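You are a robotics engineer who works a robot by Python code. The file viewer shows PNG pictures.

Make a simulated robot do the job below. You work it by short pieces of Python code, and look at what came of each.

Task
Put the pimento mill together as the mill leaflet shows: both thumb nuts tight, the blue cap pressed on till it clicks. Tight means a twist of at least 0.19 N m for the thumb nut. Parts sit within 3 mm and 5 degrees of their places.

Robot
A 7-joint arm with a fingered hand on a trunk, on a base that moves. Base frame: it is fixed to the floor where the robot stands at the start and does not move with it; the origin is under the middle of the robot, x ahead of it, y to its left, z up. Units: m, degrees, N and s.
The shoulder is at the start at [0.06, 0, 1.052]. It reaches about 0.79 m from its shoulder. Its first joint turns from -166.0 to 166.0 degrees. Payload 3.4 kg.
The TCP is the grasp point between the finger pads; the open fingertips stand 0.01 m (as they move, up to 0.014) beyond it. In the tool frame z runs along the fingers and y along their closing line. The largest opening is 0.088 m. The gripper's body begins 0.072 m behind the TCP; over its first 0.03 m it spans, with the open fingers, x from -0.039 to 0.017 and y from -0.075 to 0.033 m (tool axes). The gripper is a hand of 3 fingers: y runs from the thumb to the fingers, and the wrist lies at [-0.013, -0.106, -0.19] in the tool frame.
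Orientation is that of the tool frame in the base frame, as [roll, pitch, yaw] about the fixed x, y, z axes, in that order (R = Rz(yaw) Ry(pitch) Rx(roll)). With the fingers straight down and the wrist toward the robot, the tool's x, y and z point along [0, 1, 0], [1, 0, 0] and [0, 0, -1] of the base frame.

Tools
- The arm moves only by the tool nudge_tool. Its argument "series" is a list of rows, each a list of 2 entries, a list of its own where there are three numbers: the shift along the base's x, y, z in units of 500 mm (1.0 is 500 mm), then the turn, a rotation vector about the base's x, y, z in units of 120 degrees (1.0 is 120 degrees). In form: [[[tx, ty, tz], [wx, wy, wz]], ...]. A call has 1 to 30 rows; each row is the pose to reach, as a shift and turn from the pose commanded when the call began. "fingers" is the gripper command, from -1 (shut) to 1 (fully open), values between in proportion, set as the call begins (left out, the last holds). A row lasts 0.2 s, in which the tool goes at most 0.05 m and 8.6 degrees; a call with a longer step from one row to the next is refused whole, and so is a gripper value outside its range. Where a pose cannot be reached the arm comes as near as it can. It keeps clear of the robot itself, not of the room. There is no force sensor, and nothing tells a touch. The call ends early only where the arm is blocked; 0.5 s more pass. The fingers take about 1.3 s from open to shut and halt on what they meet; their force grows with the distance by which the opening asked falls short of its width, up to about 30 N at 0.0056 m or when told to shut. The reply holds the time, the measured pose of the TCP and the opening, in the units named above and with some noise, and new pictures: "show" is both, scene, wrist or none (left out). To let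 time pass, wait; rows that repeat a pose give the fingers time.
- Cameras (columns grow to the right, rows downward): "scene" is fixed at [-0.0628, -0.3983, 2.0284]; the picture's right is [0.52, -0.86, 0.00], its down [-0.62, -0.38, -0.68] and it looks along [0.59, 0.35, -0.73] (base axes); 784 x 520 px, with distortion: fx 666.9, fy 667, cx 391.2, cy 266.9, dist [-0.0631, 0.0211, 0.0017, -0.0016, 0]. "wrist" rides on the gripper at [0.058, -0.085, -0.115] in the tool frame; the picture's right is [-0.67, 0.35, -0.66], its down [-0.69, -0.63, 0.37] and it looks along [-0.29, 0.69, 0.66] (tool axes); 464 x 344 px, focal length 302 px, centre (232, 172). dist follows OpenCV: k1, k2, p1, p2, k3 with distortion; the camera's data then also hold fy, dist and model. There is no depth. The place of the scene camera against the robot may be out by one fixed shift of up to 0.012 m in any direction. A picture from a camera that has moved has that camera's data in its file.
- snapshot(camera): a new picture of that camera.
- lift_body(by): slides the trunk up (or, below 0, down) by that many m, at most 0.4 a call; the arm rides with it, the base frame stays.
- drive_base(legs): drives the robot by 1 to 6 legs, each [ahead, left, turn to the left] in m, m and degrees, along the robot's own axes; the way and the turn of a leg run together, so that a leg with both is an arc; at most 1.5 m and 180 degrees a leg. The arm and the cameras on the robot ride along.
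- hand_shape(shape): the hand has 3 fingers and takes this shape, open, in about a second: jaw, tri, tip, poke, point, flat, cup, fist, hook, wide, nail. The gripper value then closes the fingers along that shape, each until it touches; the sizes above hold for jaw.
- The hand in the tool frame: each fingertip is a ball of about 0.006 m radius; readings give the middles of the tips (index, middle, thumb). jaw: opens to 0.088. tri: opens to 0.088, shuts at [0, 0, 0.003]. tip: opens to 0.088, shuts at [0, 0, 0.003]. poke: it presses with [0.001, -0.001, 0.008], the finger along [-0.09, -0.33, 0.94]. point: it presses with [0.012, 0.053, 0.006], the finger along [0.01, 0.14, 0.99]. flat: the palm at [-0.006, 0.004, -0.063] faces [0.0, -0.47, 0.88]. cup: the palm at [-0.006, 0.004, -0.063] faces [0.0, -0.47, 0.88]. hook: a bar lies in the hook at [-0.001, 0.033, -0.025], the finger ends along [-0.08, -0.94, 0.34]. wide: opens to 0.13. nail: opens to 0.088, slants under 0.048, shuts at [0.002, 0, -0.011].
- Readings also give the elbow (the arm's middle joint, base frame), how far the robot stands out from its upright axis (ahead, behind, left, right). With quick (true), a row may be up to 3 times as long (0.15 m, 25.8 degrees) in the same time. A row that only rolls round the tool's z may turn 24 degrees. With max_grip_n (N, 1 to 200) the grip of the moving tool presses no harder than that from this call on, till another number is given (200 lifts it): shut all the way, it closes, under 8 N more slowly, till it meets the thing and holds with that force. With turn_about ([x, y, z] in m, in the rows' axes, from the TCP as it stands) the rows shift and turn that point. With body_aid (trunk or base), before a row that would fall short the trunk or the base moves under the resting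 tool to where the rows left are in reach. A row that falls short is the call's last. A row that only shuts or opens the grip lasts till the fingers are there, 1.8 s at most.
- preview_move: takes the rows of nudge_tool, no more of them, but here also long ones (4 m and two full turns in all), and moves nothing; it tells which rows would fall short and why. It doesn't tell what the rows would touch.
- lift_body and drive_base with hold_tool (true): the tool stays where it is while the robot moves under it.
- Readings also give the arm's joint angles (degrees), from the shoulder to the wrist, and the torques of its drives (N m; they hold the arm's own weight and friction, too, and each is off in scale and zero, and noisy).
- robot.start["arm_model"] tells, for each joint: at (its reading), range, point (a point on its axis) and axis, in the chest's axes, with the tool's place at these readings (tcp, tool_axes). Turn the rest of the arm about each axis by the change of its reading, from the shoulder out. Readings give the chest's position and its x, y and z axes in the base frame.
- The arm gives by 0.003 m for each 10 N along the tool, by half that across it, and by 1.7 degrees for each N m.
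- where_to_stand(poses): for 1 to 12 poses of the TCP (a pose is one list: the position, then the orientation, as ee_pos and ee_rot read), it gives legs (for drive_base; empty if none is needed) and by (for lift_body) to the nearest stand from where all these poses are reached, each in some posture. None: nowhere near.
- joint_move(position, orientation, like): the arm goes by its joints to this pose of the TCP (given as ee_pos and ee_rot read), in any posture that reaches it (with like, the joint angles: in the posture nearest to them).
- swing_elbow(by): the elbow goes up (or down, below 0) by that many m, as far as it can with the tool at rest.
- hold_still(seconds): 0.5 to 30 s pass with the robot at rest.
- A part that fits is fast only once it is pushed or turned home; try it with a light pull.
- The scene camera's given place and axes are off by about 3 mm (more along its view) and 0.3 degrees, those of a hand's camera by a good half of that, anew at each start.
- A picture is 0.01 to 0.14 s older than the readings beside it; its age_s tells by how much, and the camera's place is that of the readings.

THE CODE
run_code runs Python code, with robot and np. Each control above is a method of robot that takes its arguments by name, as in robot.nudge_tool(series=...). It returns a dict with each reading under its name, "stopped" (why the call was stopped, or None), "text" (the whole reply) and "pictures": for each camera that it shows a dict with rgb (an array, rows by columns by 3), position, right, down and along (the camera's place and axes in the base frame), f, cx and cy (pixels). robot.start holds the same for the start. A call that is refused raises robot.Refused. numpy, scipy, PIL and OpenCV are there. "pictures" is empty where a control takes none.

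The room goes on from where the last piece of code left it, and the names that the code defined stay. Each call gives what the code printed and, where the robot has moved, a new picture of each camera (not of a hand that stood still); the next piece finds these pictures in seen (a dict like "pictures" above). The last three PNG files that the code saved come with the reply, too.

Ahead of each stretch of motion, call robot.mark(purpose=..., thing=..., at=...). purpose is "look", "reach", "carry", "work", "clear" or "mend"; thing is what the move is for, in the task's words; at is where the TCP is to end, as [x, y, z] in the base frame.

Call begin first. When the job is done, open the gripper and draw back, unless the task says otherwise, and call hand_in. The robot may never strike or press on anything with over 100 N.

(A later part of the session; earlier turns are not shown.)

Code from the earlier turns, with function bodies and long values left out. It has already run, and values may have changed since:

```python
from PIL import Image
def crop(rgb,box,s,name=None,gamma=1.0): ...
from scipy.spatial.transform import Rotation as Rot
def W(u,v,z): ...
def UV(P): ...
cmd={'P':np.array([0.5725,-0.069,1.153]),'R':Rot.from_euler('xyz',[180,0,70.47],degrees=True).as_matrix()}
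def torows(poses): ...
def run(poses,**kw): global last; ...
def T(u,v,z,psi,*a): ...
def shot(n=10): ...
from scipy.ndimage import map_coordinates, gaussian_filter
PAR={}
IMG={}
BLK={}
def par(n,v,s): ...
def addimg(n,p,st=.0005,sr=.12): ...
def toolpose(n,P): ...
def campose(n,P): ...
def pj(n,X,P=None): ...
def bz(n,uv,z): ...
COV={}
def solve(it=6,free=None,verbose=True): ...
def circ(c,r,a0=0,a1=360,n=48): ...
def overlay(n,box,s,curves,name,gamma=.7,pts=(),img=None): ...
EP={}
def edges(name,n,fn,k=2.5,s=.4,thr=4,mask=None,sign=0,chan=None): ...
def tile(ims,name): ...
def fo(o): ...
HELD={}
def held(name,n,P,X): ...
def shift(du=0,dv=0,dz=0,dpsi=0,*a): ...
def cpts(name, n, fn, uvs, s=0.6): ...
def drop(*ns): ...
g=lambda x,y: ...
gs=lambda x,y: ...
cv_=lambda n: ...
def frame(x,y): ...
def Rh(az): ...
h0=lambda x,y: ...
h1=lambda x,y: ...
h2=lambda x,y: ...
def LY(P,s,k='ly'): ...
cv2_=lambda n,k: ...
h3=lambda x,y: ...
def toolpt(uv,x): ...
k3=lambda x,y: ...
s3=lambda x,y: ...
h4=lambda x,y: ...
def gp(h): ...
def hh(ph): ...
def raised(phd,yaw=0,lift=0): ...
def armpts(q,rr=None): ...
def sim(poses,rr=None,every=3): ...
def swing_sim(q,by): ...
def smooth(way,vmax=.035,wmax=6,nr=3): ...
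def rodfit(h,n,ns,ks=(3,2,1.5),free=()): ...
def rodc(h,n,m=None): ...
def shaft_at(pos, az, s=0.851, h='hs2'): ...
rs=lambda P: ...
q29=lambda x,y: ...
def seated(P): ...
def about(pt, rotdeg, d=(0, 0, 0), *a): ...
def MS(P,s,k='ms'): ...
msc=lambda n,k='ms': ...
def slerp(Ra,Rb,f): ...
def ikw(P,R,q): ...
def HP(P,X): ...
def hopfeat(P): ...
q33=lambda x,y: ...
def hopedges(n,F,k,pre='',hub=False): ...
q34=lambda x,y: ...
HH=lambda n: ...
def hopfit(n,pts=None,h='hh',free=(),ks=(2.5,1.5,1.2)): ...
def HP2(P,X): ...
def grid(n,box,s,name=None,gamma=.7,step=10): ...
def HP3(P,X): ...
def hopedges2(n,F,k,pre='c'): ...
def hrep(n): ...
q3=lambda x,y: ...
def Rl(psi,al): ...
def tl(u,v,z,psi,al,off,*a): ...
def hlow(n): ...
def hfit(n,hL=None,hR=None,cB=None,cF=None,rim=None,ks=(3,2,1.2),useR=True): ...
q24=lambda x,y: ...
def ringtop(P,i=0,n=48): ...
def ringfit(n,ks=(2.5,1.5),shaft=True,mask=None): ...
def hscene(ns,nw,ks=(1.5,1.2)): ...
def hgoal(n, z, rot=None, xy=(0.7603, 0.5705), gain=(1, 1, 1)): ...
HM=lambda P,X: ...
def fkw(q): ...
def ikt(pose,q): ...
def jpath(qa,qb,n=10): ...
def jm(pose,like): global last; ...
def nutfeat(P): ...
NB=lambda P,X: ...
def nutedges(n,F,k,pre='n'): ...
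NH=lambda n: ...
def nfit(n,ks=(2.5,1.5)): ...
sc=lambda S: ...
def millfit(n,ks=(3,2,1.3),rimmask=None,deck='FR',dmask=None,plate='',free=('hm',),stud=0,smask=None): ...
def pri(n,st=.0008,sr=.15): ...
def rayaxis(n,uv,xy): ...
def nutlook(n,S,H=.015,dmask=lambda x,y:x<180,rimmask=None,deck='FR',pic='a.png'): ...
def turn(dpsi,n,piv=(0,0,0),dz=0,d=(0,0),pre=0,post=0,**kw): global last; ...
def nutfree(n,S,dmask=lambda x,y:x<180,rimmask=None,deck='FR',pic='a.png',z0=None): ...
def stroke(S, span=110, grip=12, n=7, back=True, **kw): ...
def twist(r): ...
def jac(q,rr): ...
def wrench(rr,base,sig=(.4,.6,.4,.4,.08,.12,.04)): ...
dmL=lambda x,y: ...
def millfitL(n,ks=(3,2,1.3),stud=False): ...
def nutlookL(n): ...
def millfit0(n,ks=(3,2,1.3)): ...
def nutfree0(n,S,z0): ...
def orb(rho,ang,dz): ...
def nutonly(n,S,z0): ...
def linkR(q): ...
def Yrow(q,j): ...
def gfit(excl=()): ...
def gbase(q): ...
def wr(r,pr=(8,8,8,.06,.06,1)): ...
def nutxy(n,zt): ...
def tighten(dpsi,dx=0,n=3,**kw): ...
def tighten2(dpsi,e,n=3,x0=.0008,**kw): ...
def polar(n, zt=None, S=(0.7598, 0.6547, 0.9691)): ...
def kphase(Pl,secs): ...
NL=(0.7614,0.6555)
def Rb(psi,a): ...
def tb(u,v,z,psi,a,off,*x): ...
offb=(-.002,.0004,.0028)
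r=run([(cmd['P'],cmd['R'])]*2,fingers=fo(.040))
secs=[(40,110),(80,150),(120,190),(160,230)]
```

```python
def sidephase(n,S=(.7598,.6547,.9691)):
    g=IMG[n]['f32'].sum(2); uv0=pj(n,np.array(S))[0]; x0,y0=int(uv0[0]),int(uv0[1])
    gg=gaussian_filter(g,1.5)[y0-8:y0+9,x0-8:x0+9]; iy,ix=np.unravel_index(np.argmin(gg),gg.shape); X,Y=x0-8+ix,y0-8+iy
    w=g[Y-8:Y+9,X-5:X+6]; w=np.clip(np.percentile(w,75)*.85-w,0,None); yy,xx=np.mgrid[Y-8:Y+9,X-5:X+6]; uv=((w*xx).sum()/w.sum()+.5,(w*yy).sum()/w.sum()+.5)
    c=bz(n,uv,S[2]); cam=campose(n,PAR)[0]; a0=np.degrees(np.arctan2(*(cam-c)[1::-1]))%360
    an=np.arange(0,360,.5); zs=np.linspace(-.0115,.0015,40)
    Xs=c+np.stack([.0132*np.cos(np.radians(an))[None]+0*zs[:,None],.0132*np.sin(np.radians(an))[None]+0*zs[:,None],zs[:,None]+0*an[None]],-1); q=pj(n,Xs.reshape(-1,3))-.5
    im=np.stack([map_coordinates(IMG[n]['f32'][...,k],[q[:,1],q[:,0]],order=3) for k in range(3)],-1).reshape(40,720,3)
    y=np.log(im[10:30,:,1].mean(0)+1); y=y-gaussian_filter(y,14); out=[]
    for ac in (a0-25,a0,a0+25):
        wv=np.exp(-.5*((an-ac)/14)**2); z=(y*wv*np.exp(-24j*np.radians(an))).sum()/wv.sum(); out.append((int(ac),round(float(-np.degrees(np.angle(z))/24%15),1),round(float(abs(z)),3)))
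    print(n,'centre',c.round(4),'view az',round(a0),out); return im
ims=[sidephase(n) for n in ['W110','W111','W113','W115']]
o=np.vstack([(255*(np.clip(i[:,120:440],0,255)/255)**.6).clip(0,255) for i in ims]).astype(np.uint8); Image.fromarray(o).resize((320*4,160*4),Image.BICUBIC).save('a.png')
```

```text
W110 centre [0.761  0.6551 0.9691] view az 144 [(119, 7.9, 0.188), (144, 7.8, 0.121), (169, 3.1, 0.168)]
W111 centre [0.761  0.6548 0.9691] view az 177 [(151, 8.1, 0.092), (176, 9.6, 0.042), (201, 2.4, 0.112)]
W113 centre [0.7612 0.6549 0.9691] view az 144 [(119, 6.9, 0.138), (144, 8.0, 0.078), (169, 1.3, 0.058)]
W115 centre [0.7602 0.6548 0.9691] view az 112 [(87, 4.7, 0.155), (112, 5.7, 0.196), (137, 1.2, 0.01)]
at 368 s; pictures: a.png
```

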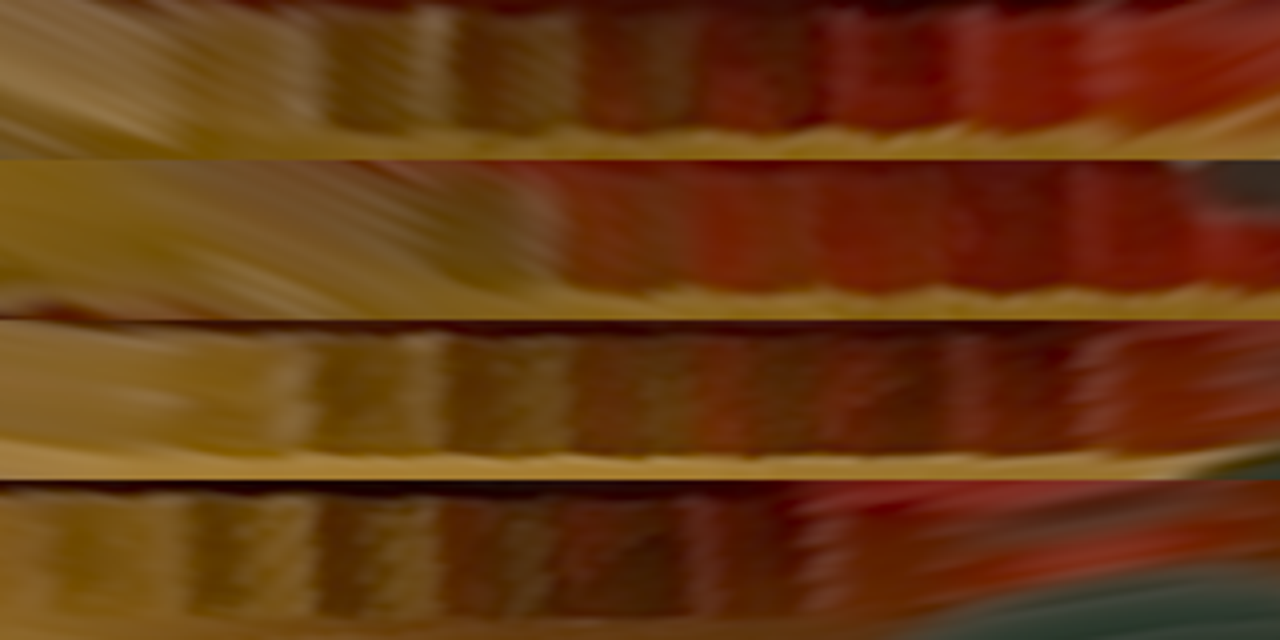

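```python
NR=(0.7603,0.4850); offr=(-.0015,.0004,.0028)
way=[tb(NL[0],NL[1]+.004,1.0,-12,-30,offb),tb(.765,.645,1.08,-5,-15,offb),tb(.77,.57,1.092,4,0,offb),tb(.765,.495,1.08,12,15,offb),tb(NR[0],NR[1]-.003,1.005,18,31,offr),tb(NR[0],NR[1],.985,18,33,offr,.02),tb(NR[0],NR[1],.9652,18,33,offr,.012)]
poses=smooth(way,vmax=.035,wmax=7.5,nr=2); print(len(poses)); print(np.array([UV(p[0]) for p in poses]).round(3))
print(robot.preview_move(series=torows(poses))['text']); sim(poses)
```

```text
15
[[0.762 0.66  0.975]
 [0.762 0.661 1.   ]
 [0.763 0.656 1.035]
 [0.764 0.649 1.067]
 [0.766 0.628 1.085]
 [0.768 0.596 1.091]
 [0.768 0.563 1.092]
 [0.767 0.53  1.088]
 [0.764 0.502 1.078]
 [0.762 0.49  1.051]
 [0.761 0.484 1.02 ]
 [0.76  0.484 0.996]
 [0.76  0.485 0.98 ]
 [0.76  0.485 0.971]
 [0.76  0.485 0.968]]
every row is in reach
fingertips at the last pose, as now bent (base frame): [[0.903, 0.209, 0.969], [0.903, 0.198, 0.961], [0.85, 0.206, 0.967]]
2 [-53.  35. -19.  69. -33.  69.  49.] True elbow [0.418 0.554 1.246] wrist [0.669 0.737 1.214]
5 [-41.  12. -17.  87. -18.  49.  30.] True elbow [0.378 0.469 1.299] wrist [0.663 0.596 1.282]
8 [-18.   6. -19.  99.  31.  44. -24.] True elbow [0.365 0.427 1.307] wrist [0.673 0.422 1.258]
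11 [ -4.  20. -18. 104.  65.  55. -57.] True elbow [0.423 0.418 1.286] wrist [0.694 0.344 1.149]
14 [ -3.  23. -16. 105.  69.  53. -62.] True elbow [0.435 0.417 1.279] wrist [0.695 0.343 1.121]
at 368 s; pictures: scene, wrist
```

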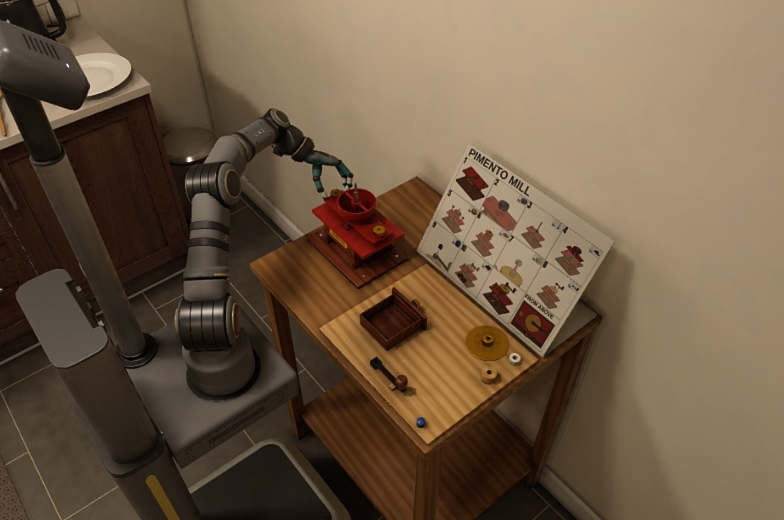

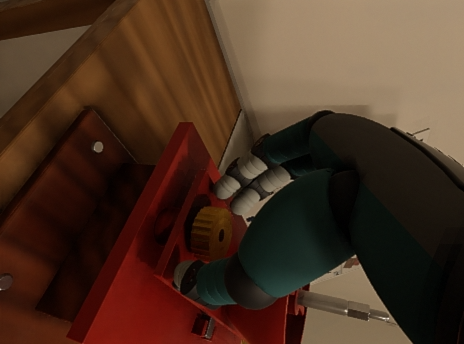

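```python
way=[tb(NL[0],NL[1]+.004,1.0,-12,-30,offb),tb(.778,.645,1.075,-3,-15,offb),tb(.79,.57,1.088,8,0,offb),tb(.778,.495,1.075,15,15,offb),tb(NR[0],NR[1]-.003,1.005,18,31,offr),tb(NR[0],NR[1],.985,18,33,offr,.02),tb(NR[0],NR[1],.9655,18,33,offr,.012)]
poses=smooth(way,vmax=.035,wmax=7.5,nr=2)
robot.mark(purpose='reach',thing='right thumb nut',at=poses[-1][0].tolist())
r=run(poses); wr(r)
addimg('W116',shot(8)); pri('W116'); SRt=np.array([.7596,.4853,.9693])
overlay('W116',(100,100,360,344),3.5,[circ(SRt,.0135),circ(SRt,.0032,n=14),circ(SRt-[0,0,.01],.0135)],'a.png')
print((PAR['t_W116']*1000).round(1))
```

```text
t 371.0 cmd [0.76   0.4846 0.9687] psi 18.0 err mm [-2.2  1.4  0. ] deg [0.07 0.11 0.15] open 0.0407 
   q [5.4, 22.1, -6.5, 105.0, 65.2, 50.8, -60.7] tau [0.27, -9.81, 0.34, -3.61, 0.36, 0.09, 0.0] chest z 1.0516
   applied F [ 0.2  0.5 -2.1] Mz -0.10 +- 0.08
[-1.1  0.7  0. ]
at 371 s; pictures: scene, wrist, a.png
```

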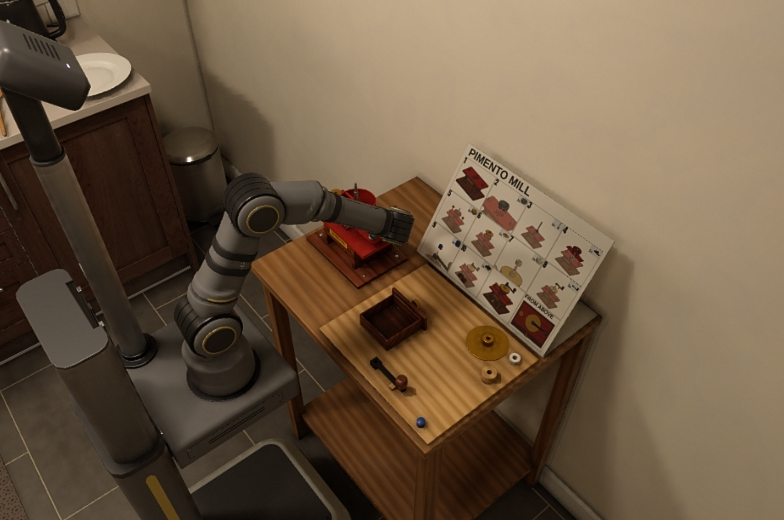

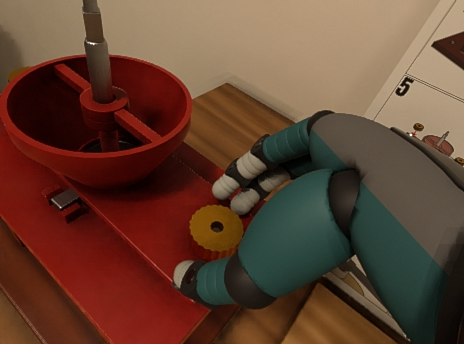

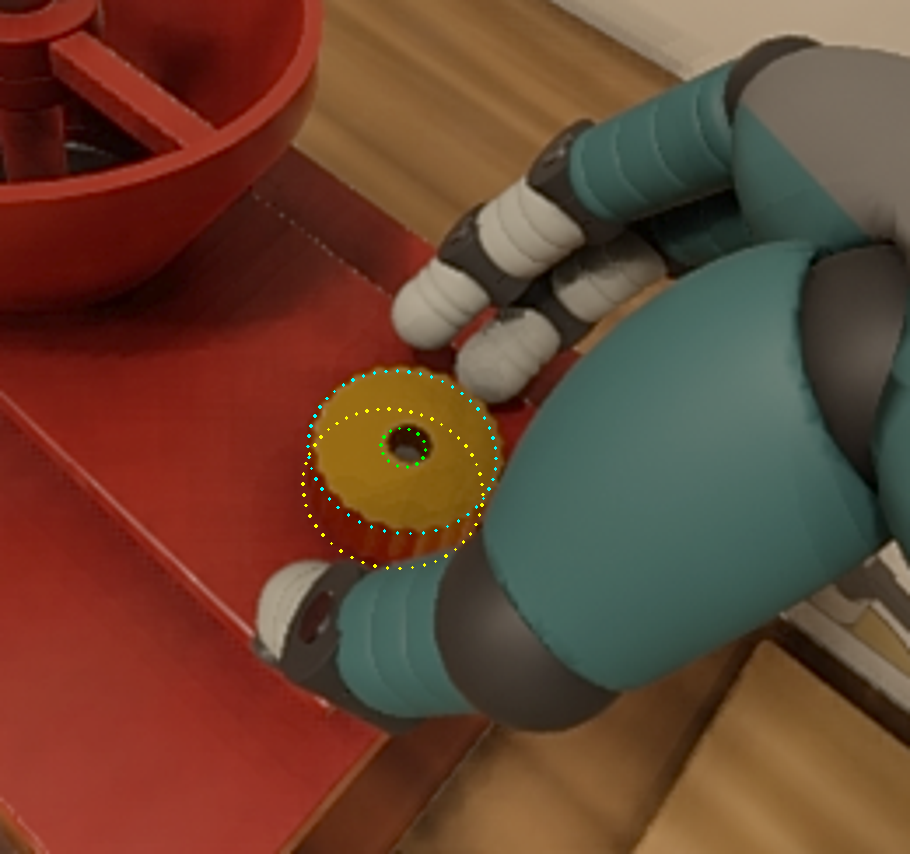

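```python
SRm=(.7596,.4853,.9693); secsR=[(0,70),(40,110),(80,150),(120,190),(160,230),(200,270)]
print('before',kphase(polar('W116',S=SRm),secsR))
robot.mark(purpose='work',thing='right thumb nut',at=cmd['P'].tolist())
base=shift(du=.0008,dv=-.0014,dz=-.0003); pv=UV(base[0]+base[1]@np.array([-.0015,.0004,.0028]))
poses=[base]*3
for f in (.12,.38,.64,.88,1.):
    Rz=Rot.from_euler('z',-28*f,degrees=True).as_matrix(); pw=W(*pv); poses.append((pw+Rz@(base[0]-pw)+W(0,-.0012*f,0),Rz@base[1]))
r=run(poses,fingers=-1,max_grip_n=22); print((np.array(r['fingertips'])*1000).round(1).tolist(),'twist',twist(r)); wr(r)
addimg('W117',shot(4)); pri('W117'); print('after',kphase(polar('W117',S=SRm),secsR))
tile([grid('W117',(140,140,320,320),4),grid('W116',(140,140,320,320),4)],'a.png')
```

```text
before [(2.1, np.float64(5.1)), (1.6, np.float64(4.8)), (2.7, np.float64(4.8)), (1.8, np.float64(5.1)), (1.8, np.float64(5.2)), (2.6, np.float64(4.0))]
t 373.2 cmd [0.7607 0.4822 0.9684] psi -10.0 err mm [-2.6  0.3  1.8] deg [ 0.22 -0.46  0.13] open 0.0188 
   q [1.1, 9.9, -4.6, 121.9, 80.5, 24.0, -54.1] tau [0.37, -5.99, -0.18, -3.23, 0.18, -0.42, 0.04] chest z 1.0511
[[5.7, 13.2, 2.0], [-8.8, 16.8, 2.6], [-4.0, -15.2, 1.0]] twist 2.4499999999999997
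   applied F [ 1.9  0.1 -5.3] Mz -0.25 +- 0.09
after [(13.6, np.float64(4.8)), (1.5, np.float64(4.7)), (1.1, np.float64(5.3)), (1.8, np.float64(3.9)), (0.0, np.float64(4.5)), (5.3, np.float64(0.4))]
at 373 s; pictures: scene, wrist, a.png
```

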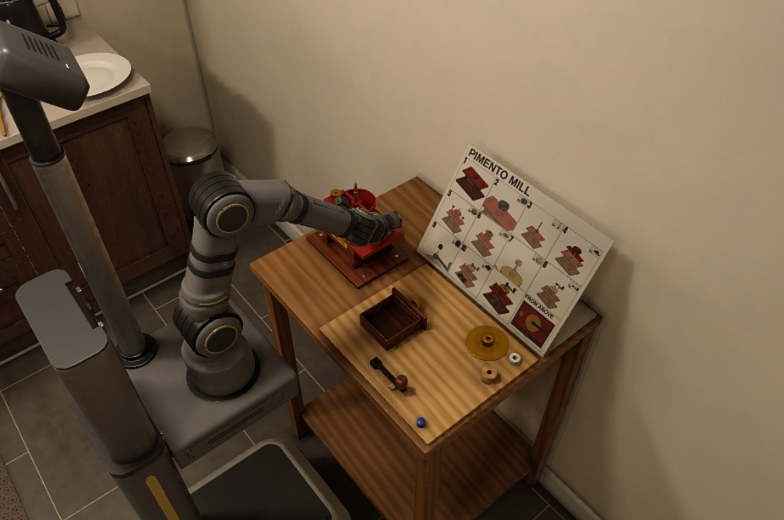

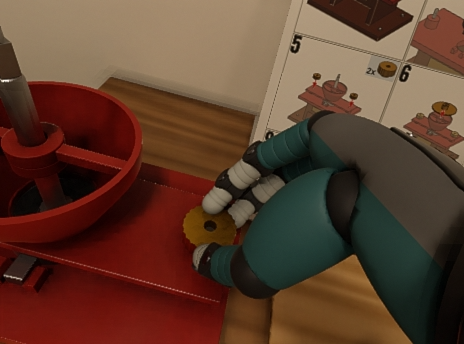

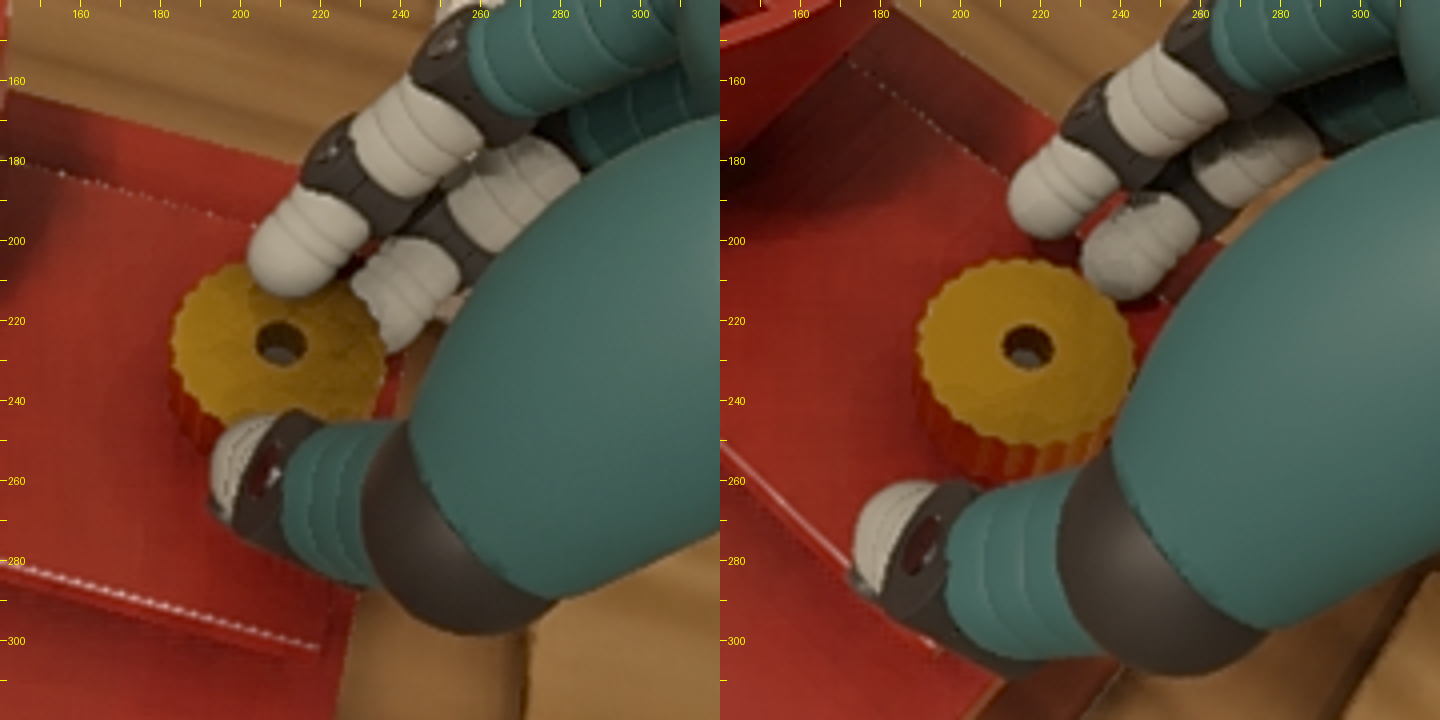

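```python
pw=cmd['P']+cmd['R']@np.array([-.0005,.0004,.0028]); poses=[]
for f in (.5,1.):
    Rz=Rot.from_euler('z',-16*f,degrees=True).as_matrix(); poses.append((pw+Rz@(cmd['P']-pw)+W(.0008*f,.0026*f,0),Rz@cmd['R']))
r=run(poses); print((np.array(r['fingertips'])*1000).round(1).tolist(),'twist',twist(r)); wr(r)
addimg('W118',shot(4)); pri('W118'); print('after',kphase(polar('W118',S=SRm),secsR))
tile([grid('W118',(140,140,320,320),4),grid('W117',(140,140,320,320),4)],'a.png')
```

```text
t 374.2 cmd [0.7612 0.485  0.9684] psi -26.0 err mm [-3.4 -0.4  1.5] deg [ 0.02 -0.19  0.19] open 0.0194 
   q [-3.1, 5.7, -1.4, 127.2, 96.2, 6.4, -54.5] tau [0.72, -5.2, -0.43, -2.96, 0.14, -0.41, 0.17] chest z 1.0511
[[7.8, 12.6, 1.9], [-9.7, 18.2, 2.4], [-3.2, -14.1, 1.3]] twist 2.2499999999999996
   applied F [-1.6 -0.7 -3.3] Mz -0.43 +- 0.08
after [(10.7, np.float64(2.7)), (14.9, np.float64(3.9)), (14.6, np.float64(4.6)), (13.8, np.float64(5.4)), (8.0, np.float64(0.3)), (0.7, np.float64(0.5))]
at 374 s; pictures: scene, wrist, a.png
```

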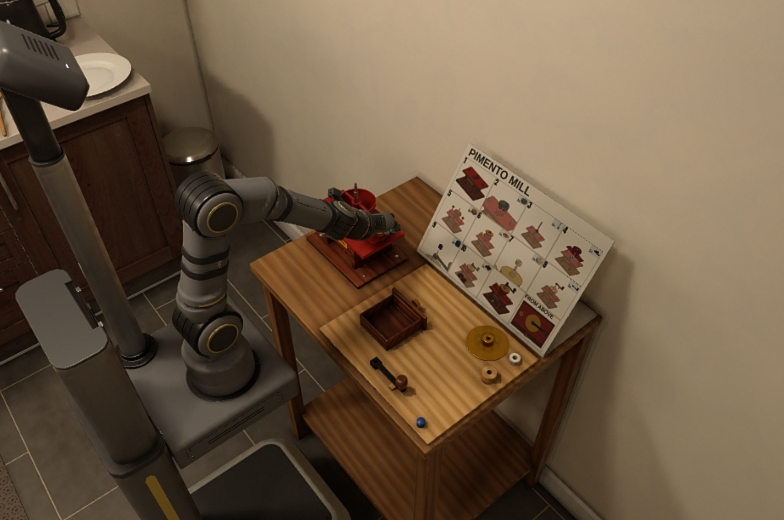

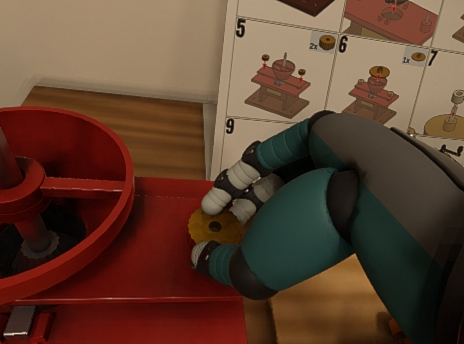

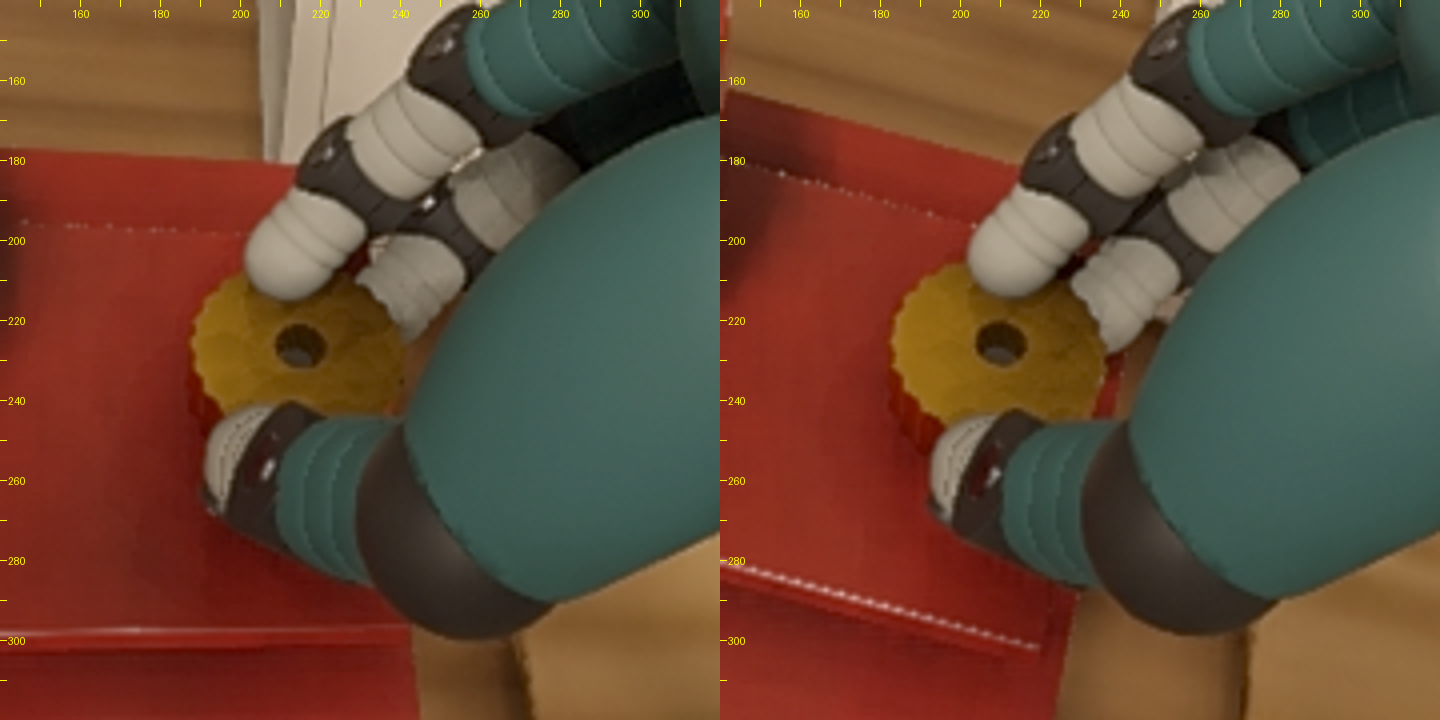

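```python
for k in ['lid','lidr','spacer','spr','ms','shd','md','mill','hm','hd','crankhole']: print(k,PAR[k].round(4),(COV.get(k,np.zeros(1))*1000).round(2))
print([k for k in BLK if 'lid' in BLK[k][1]])
```

```text
lid [0.7962 0.1518 0.8696] [0.79 0.32 0.94]
lidr [0.0105 0.0045 0.0471 0.8538] [3.   2.   0.29 1.24]
spacer [0.8082 0.0819 0.8623] [0.56 0.35 0.72]
spr [0.012  0.0052 0.012 ] [0.07 0.07 4.  ]
ms [0.0003 0.0002 0.048  0.0032 0.003 ] [0.6  0.39 3.   7.89 5.17]
shd [0.0049 1.0024] [0.02 0.7 ]
md [0.0616 0.1037 0.0222] [0.14 0.23 0.09]
mill [ 0.7597  0.57   -0.0001] [0.38 0.39 1.82]
hm [0.7599 0.5697 0.9538 0.    ] [0.19 0.2  0.5  4.  ]
hd [0.0456 0.0457 0.0426 0.0444 0.0119 0.0055 0.0121 0.0038 0.0297 0.0986] [0.21 0.14 0.09 0.2  0.09 0.06 0.32 0.04 0.12 0.18]
crankhole [0.5722 0.2598 0.8633] [1.02 1.41 3.95]
[('lid', 'S0'), ('lid', 'W0'), ('lid', 'W1'), ('lid', 'W3'), ('lid', 'W11'), ('lido', 'W1'), ('lido', 'W11'), ('lido', 'W12'), ('lido', 'W15')]
at 374 s; pictures: none, as the robot has not moved
```

```python
robot.mark(purpose='clear',thing='right thumb nut',at=W(.765,.46,1.0).tolist())
r=robot.hand_shape(shape='tri'); print(r['time_s'],r['opening'])
way=[tb(.765,.475,1.0,-22,30,offb,.025),tb(.785,.40,1.005,-10,18,offb),T(.792,.22,.945,0),T(.797,.152,.915,0),T(.797,.152,.892,0,.02)]
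poses=smooth(way,vmax=.042,wmax=7.5,nr=2); print(len(poses)); print(np.array([UV(p[0]) for p in poses]).round(3))
print(robot.preview_move(series=torows(poses))['text'])
robot.mark(purpose='reach',thing='brass lid',at=poses[-1][0].tolist())
r=run(poses,fingers=fo(.044)); wr(r)
addimg('W119',shot(10)); pri('W119')
L=PAR['lid']; overlay('W119',(60,90,330,344),3.5,[circ(L,.0115),circ(L,.0055,n=16),circ([L[0],L[1],.854],.047,n=90)],'a.png')
```

```text
375.1 0.0828
14
[[0.762 0.483 0.974]
 [0.764 0.478 0.99 ]
 [0.769 0.461 1.003]
 [0.777 0.431 1.006]
 [0.783 0.399 1.005]
 [0.786 0.363 0.995]
 [0.788 0.326 0.982]
 [0.789 0.289 0.969]
 [0.791 0.252 0.956]
 [0.793 0.216 0.942]
 [0.795 0.18  0.927]
 [0.797 0.157 0.91 ]
 [0.797 0.152 0.897]
 [0.797 0.152 0.892]]
every row is in reach
fingertips at the last pose, as now bent (base frame): [[0.849, -0.13, 0.889], [0.845, -0.146, 0.888], [0.758, -0.106, 0.889]]
t 378.9 cmd [0.797 0.152 0.892] psi 0.0 err mm [-1.9 -0.1  1.1] deg [-0.2 -0.1  0. ] open 0.0441 
   q [29.7, 41.8, -8.7, 81.7, 49.5, 34.6, -71.0] tau [-0.4, -12.43, -0.2, -4.35, 0.24, -0.21, 0.09] chest z 1.051
   applied F [ 1.   0.2 -1.6] Mz -0.05 +- 0.06
at 379 s; pictures: scene, wrist, a.png
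```

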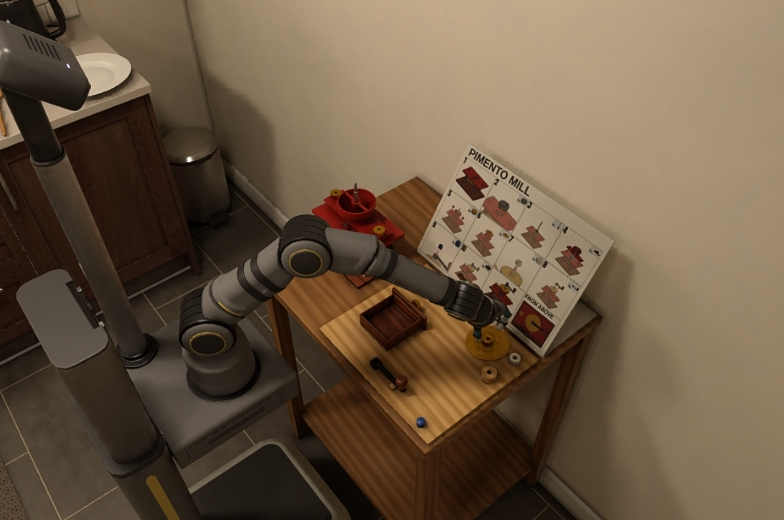

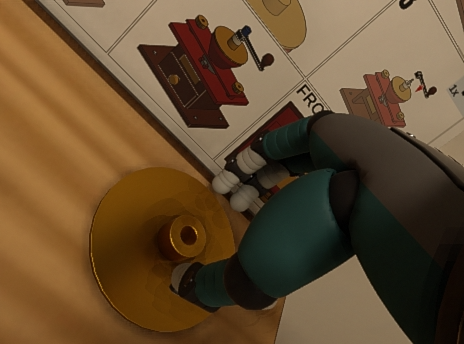

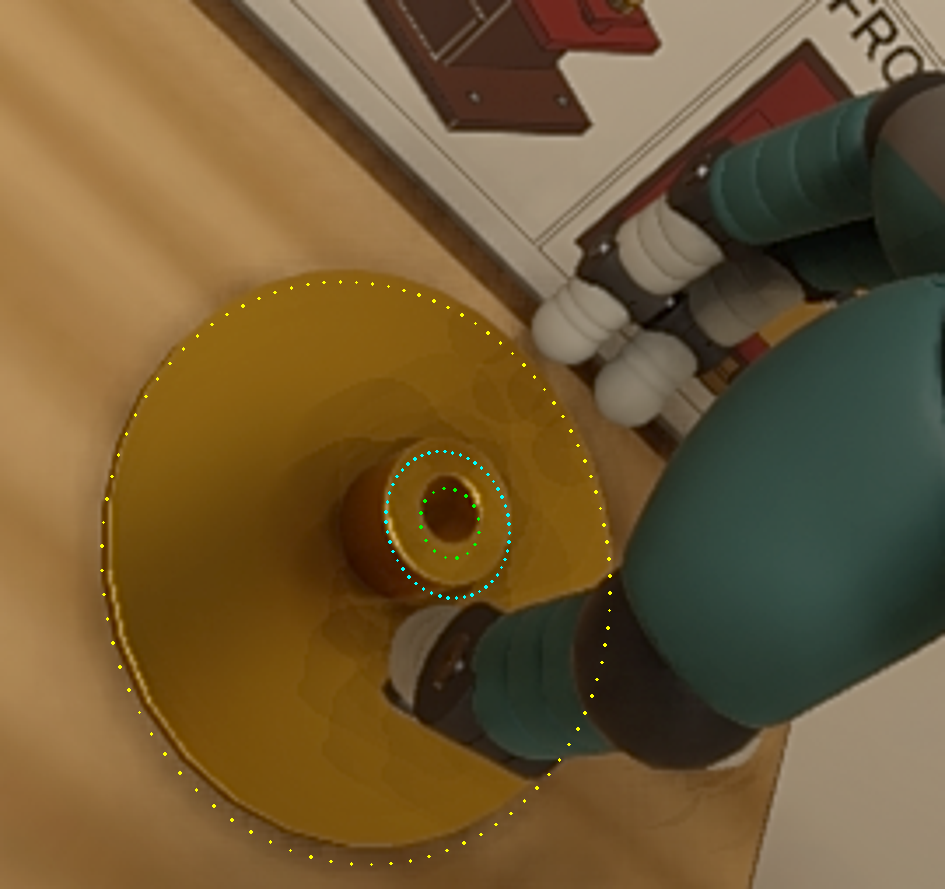

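```python
par('ld',[.047,.012,.0053,.0160,.002],(.001,.001,.001,.003,.001))   # disc r, hub r, hole r, hub top over disc rim top, thickness
def lidfeat(P):
    R_,r,h,H,t=P['ld']
    return dict(rim=lambda a=0,b=360,n=72:circ([0,0,-H],R_,a,b,n),rimb=lambda a=0,b=360,n=72:circ([0,0,-H-t],R_,a,b,n),hub=lambda a=0,b=360,n=32:circ([0,0,0],r,a,b,n),hole=lambda a=0,b=360,n=20:circ([0,0,0],h,a,b,n),hubb=lambda a=0,b=360,n=32:circ([0,0,-H],r,a,b,n))
n='W119'; c=bz(n,(60+452/3.5,90+510/3.5),.8685); print(c)
par('lid2',c,(.003,.003,.001))
LL=lambda P,X:X+P['lid2']
overlay(n,(80,155,250,340),5.4,[LL(PAR,lidfeat(PAR)[k]()) for k in('rim','rimb','hub','hole','hubb')],'a.png',gamma=.6)
tile([grid(n,(150,205,220,275),10,gamma=.6),grid(n,(85,255,155,325),10,gamma=.6)],'b.png')
crop(IMG[n]['rgb'],(125,0,325,140),5,'c.png',.7)
```

```text
[0.7988 0.1523 0.8685]
at 379 s; pictures: a.png, b.png, c.png
```

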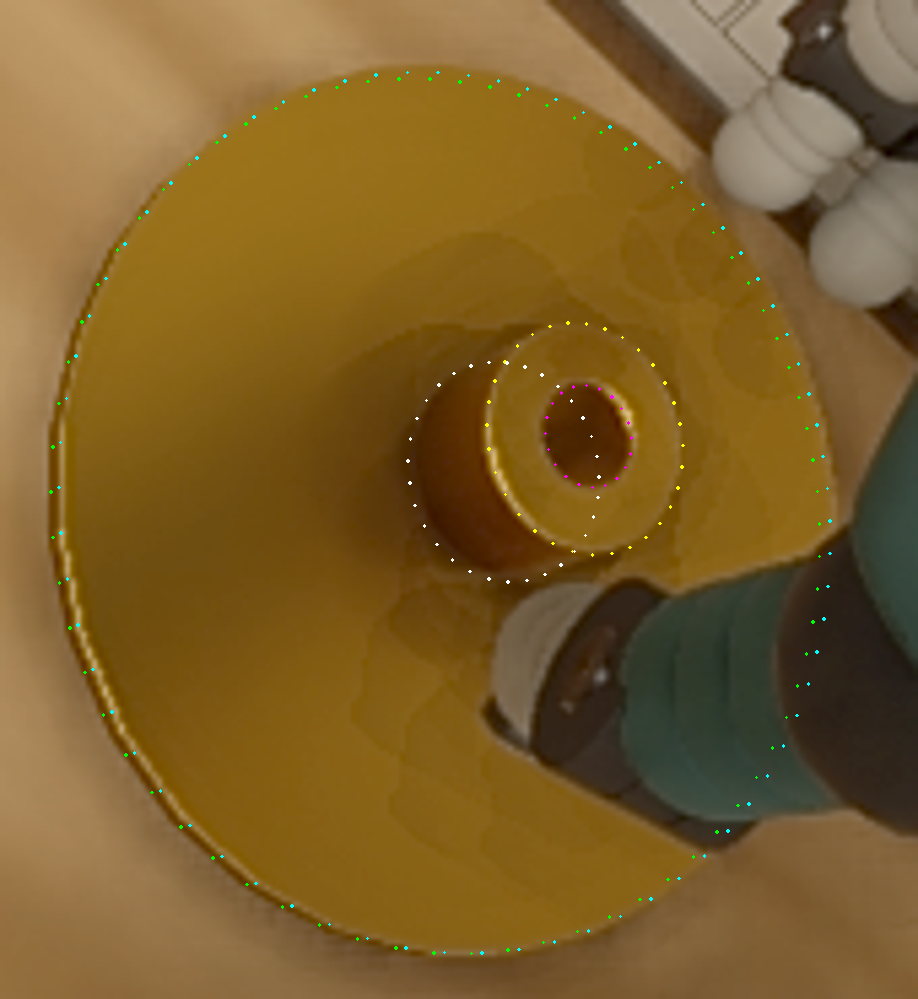

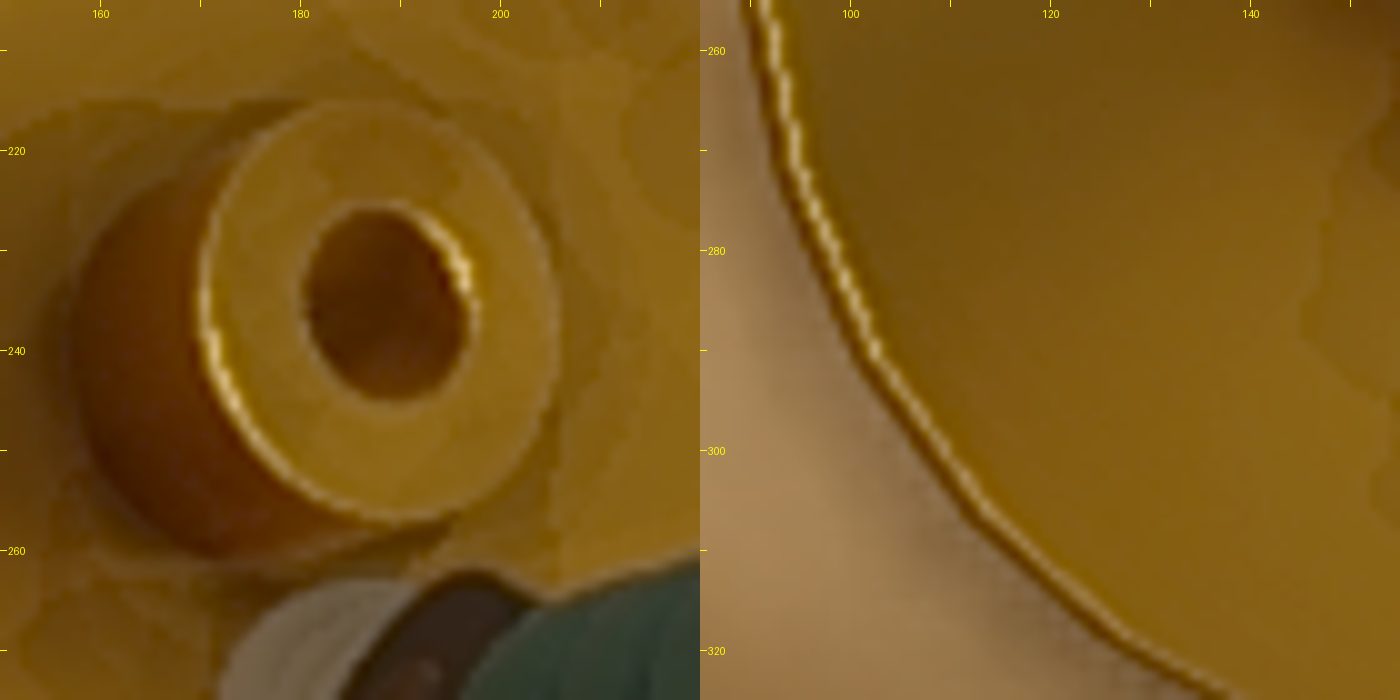

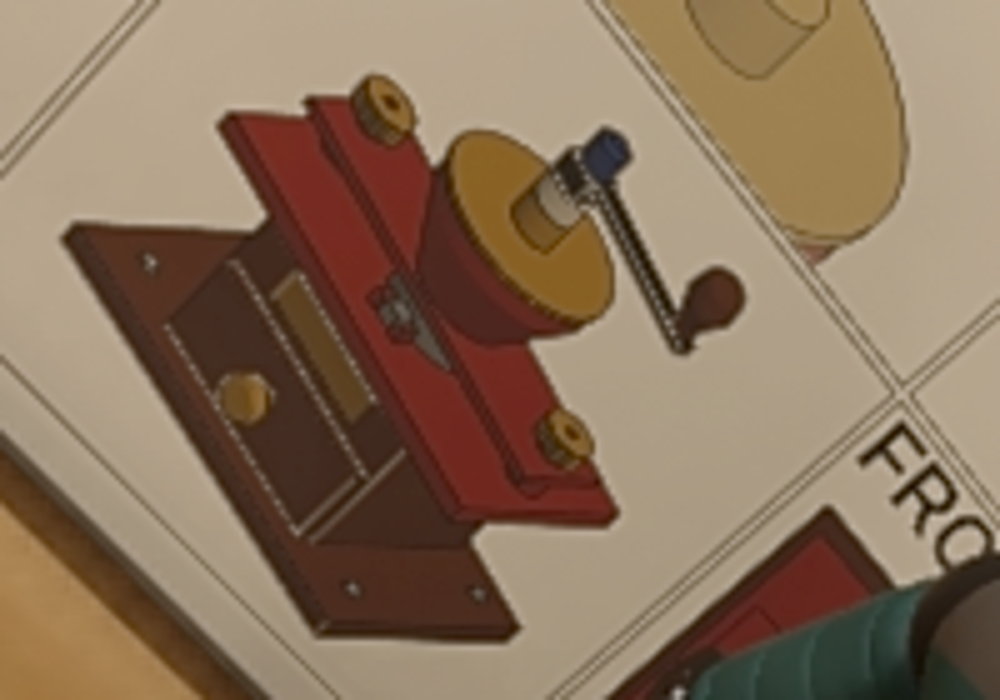

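```python
par('ld',[.0475,.012,.0056,.0142,.002],(.0008,.0006,.0005,.002,.0006)); par('lid2',[.798,.1527,.8668],(.003,.003,.0012))
def lidedges(n,F,k,rim=(-60,110),rimb=(120,230),mask=None):
    edges('lrim',n,lambda P:F(P,lidfeat(P)['rim'](rim[0],rim[1],40)),k=k,mask=mask)
    edges('lrimb',n,lambda P:F(P,lidfeat(P)['rimb'](rimb[0],rimb[1],30)),k=k,mask=mask,sign=0,chan=(0,0,1))
    edges('lhole',n,lambda P:F(P,lidfeat(P)['hole'](0,360,20)),k=min(k,1.5),s=.5)
for k in (3,2,1.2):
    lidedges(n,LL,k,rim=(-75,85),rimb=(110,215),mask=lambda x,y:not(x>208 and 165<y<205) and not (x>205 and y>250))
    edges('lhubb',n,lambda P:LL(P,lidfeat(P)['hubb'](100,200,12)),k=k,thr=2)
    solve(3,free=['lid2','ld'])
print(PAR['lid2'].round(4),COV['lid2'].round(4),PAR['ld'].round(4),COV['ld'].round(4))
overlay(n,(80,155,250,340),5.4,[LL(PAR,lidfeat(PAR)[k]()) for k in('rim','rimb','hub','hole','hubb')],'a.png',gamma=.6,pts=np.vstack([v for k,v in EP.items() if k[1]==n]))
t,R=toolpose(n,PAR); print('lid top in tool',((PAR['lid2']-t)@R*1000).round(1), PAR['t_'+n]*1000)
```

```text
rms 0.89 91
rms 0.76 93
rms 0.63 91
[0.7983 0.1527 0.8668] [0.0006 0.0004 0.001 ] [0.0471 0.0131 0.0051 0.0127 0.0021] [0.0004 0.0002 0.0001 0.0003 0.0004]
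lid top in tool [ 0.8  2.2 25.7] [-0.9535 -0.0393  0.55  ]
at 379 s; pictures: a.png
```

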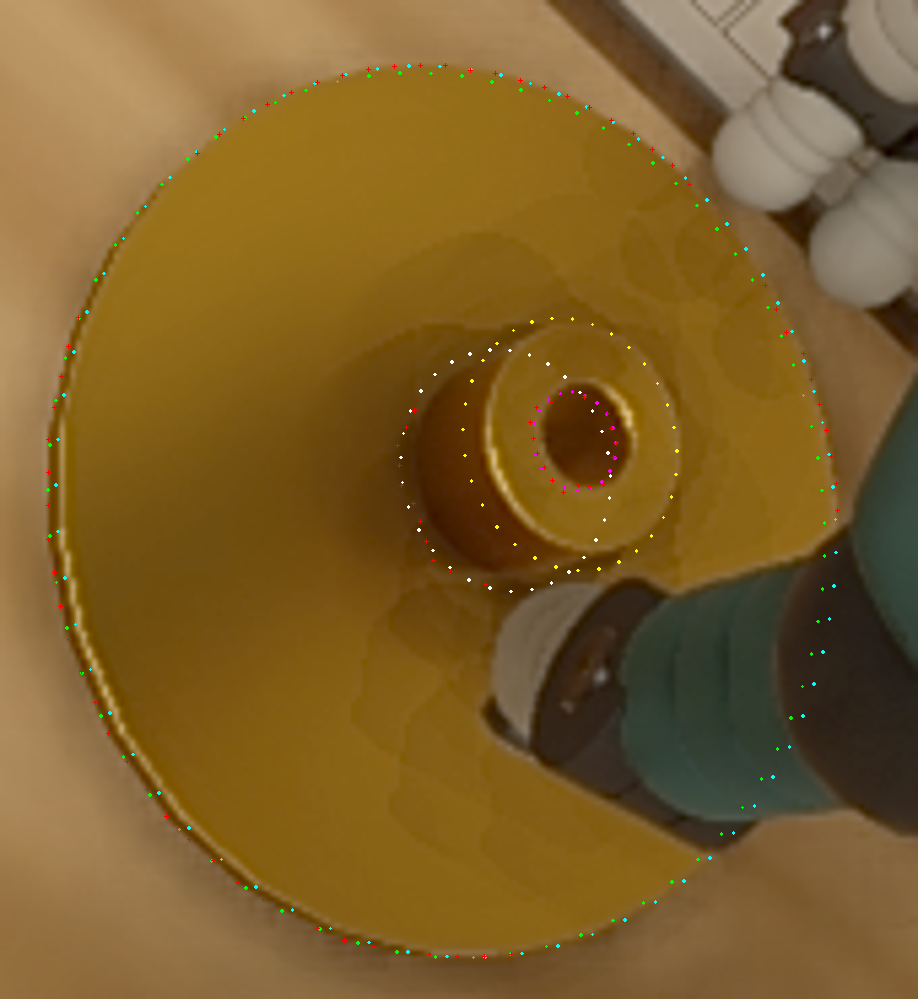

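```python
BLK.pop(('lhole',n)); EP.pop(('lhole',n)); BLK.pop(('lhubb',n)); EP.pop(('lhubb',n))
par('lbev',[.0003,.0059],(.0002,.0006))
hubp=[(170.4,236),(171.5,241),(174.5,248),(178,252.5),(183,256),(189,257.2),(197,255),(203,248),(205.7,238),(203.5,227),(198,219),(190,215.2),(183,215.5),(176,220),(172,227)]
holp=[(180.2,235),(182,228),(187.5,225.3),(193,227),(196.5,233),(197.5,238),(195,243.5),(189.5,245.5),(184,243.5),(181,239.5)]
cpts('lhub',n,lambda P:LL(P,circ([0,0,0],P['ld'][1]-P['lbev'][0],n=120)),hubp,.5)
cpts('lhol',n,lambda P:LL(P,circ([0,0,0],P['lbev'][1],n=90)),holp,.5)
cpts('lhubb',n,lambda P:LL(P,circ([0,0,-P['ld'][3]],P['ld'][1],n=120)),[(157.6,240),(159,248),(163,256),(171,261),(159,230),(165,223.5)],.8)
PAR['ld'][1]=.012; PAR['ld'][3]=.0145; PAR['ld'][2]=.0056
solve(5,free=['lid2','ld','lbev'])
print(PAR['lid2'].round(4),COV['lid2'].round(4),PAR['ld'].round(4),COV['ld'].round(4),PAR['lbev'])
overlay(n,(80,155,250,340),5.4,[LL(PAR,lidfeat(PAR)[k]()) for k in('rim','rimb','hub','hole','hubb')],'a.png',gamma=.6)
t,R=toolpose(n,PAR); print('lid top in tool',((PAR['lid2']-t)@R*1000).round(1))
```

```text
rms 0.51 93
[0.7995 0.1519 0.8672] [0.0006 0.0004 0.001 ] [0.0478 0.0119 0.0056 0.0151 0.0024] [0.0004 0.0002 0.0005 0.0003 0.0004] [0.0001 0.0058]
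lid top in tool [ 0.   3.4 25.3]
at 379 s; pictures: a.png
```

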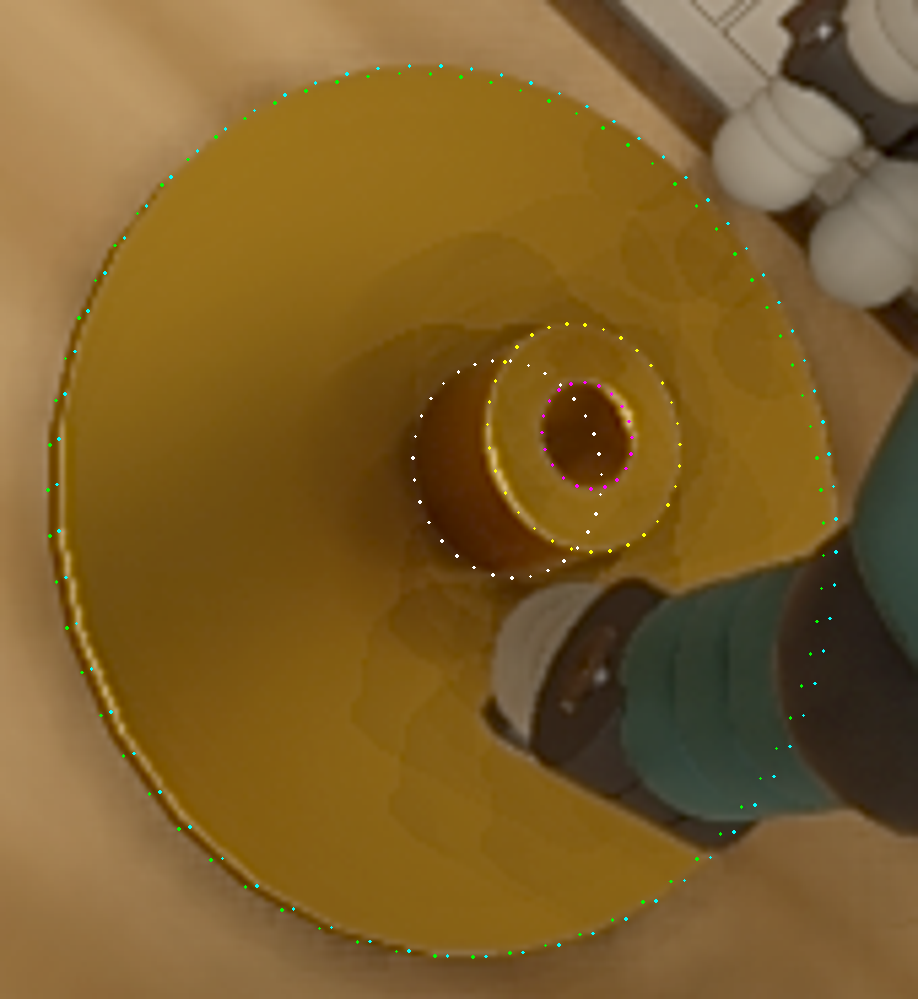

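```python
g=shift(du=.0023,dv=0,dz=-.0302)
robot.mark(purpose='reach',thing='brass lid',at=g[0].tolist())
r=run(smooth([shift(du=.0023,dz=-.012),g],vmax=.012,nr=1),fingers=fo(.036))
r=run([g]*3,fingers=-1,max_grip_n=12); print((np.array(r['fingertips'])*1000).round(1).tolist()); wr(r)
n='W120'; addimg(n,shot(8)); par('t_'+n,[0,0,0],1e-5); par('r_'+n,[0,0,0],1e-5)
HELD['hl']=np.diag([1.,-1,-1]); par('hl_t',[0,.001,-.005],(.002,.002,.002)); par('hl_r',[0,0,0],np.radians([2,2,.01]))
HL=lambda n:(lambda P,X:held('hl',n,P,X))
overlay(n,(80,120,300,344),4.2,[HL(n)(PAR,lidfeat(PAR)[k]()) for k in('rim','rimb','hub','hole','hubb')],'a.png',gamma=.6)
```

```text
t 380.3 cmd [0.7993 0.152  0.8618] psi 0.0 err mm [-2.3  0.3 -0.6] deg [-0.2 -0.1  0. ] open 0.0352 
   q [31.3, 45.5, -6.1, 81.6, 51.7, 31.2, -74.6] tau [0.36, -13.16, -0.11, -3.96, 0.3, -0.2, 0.02] chest z 1.051
t 381.8 cmd [0.7993 0.152  0.8618] psi 0.0 err mm [-2.3  0.1 -0.7] deg [-0.2 -0.1  0. ] open 0.0146 
   q [31.3, 45.5, -6.0, 81.6, 51.8, 31.2, -74.7] tau [0.03, -13.0, 0.16, -4.37, 0.25, -0.1, 0.05] chest z 1.051
[[8.7, 12.2, 4.0], [-7.0, 15.0, 2.9], [0.0, -14.7, 2.6]]
   applied F [ 0.6  0.3 -0.9] Mz 0.01 +- 0.06
at 382 s; pictures: scene, wrist, a.png
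```

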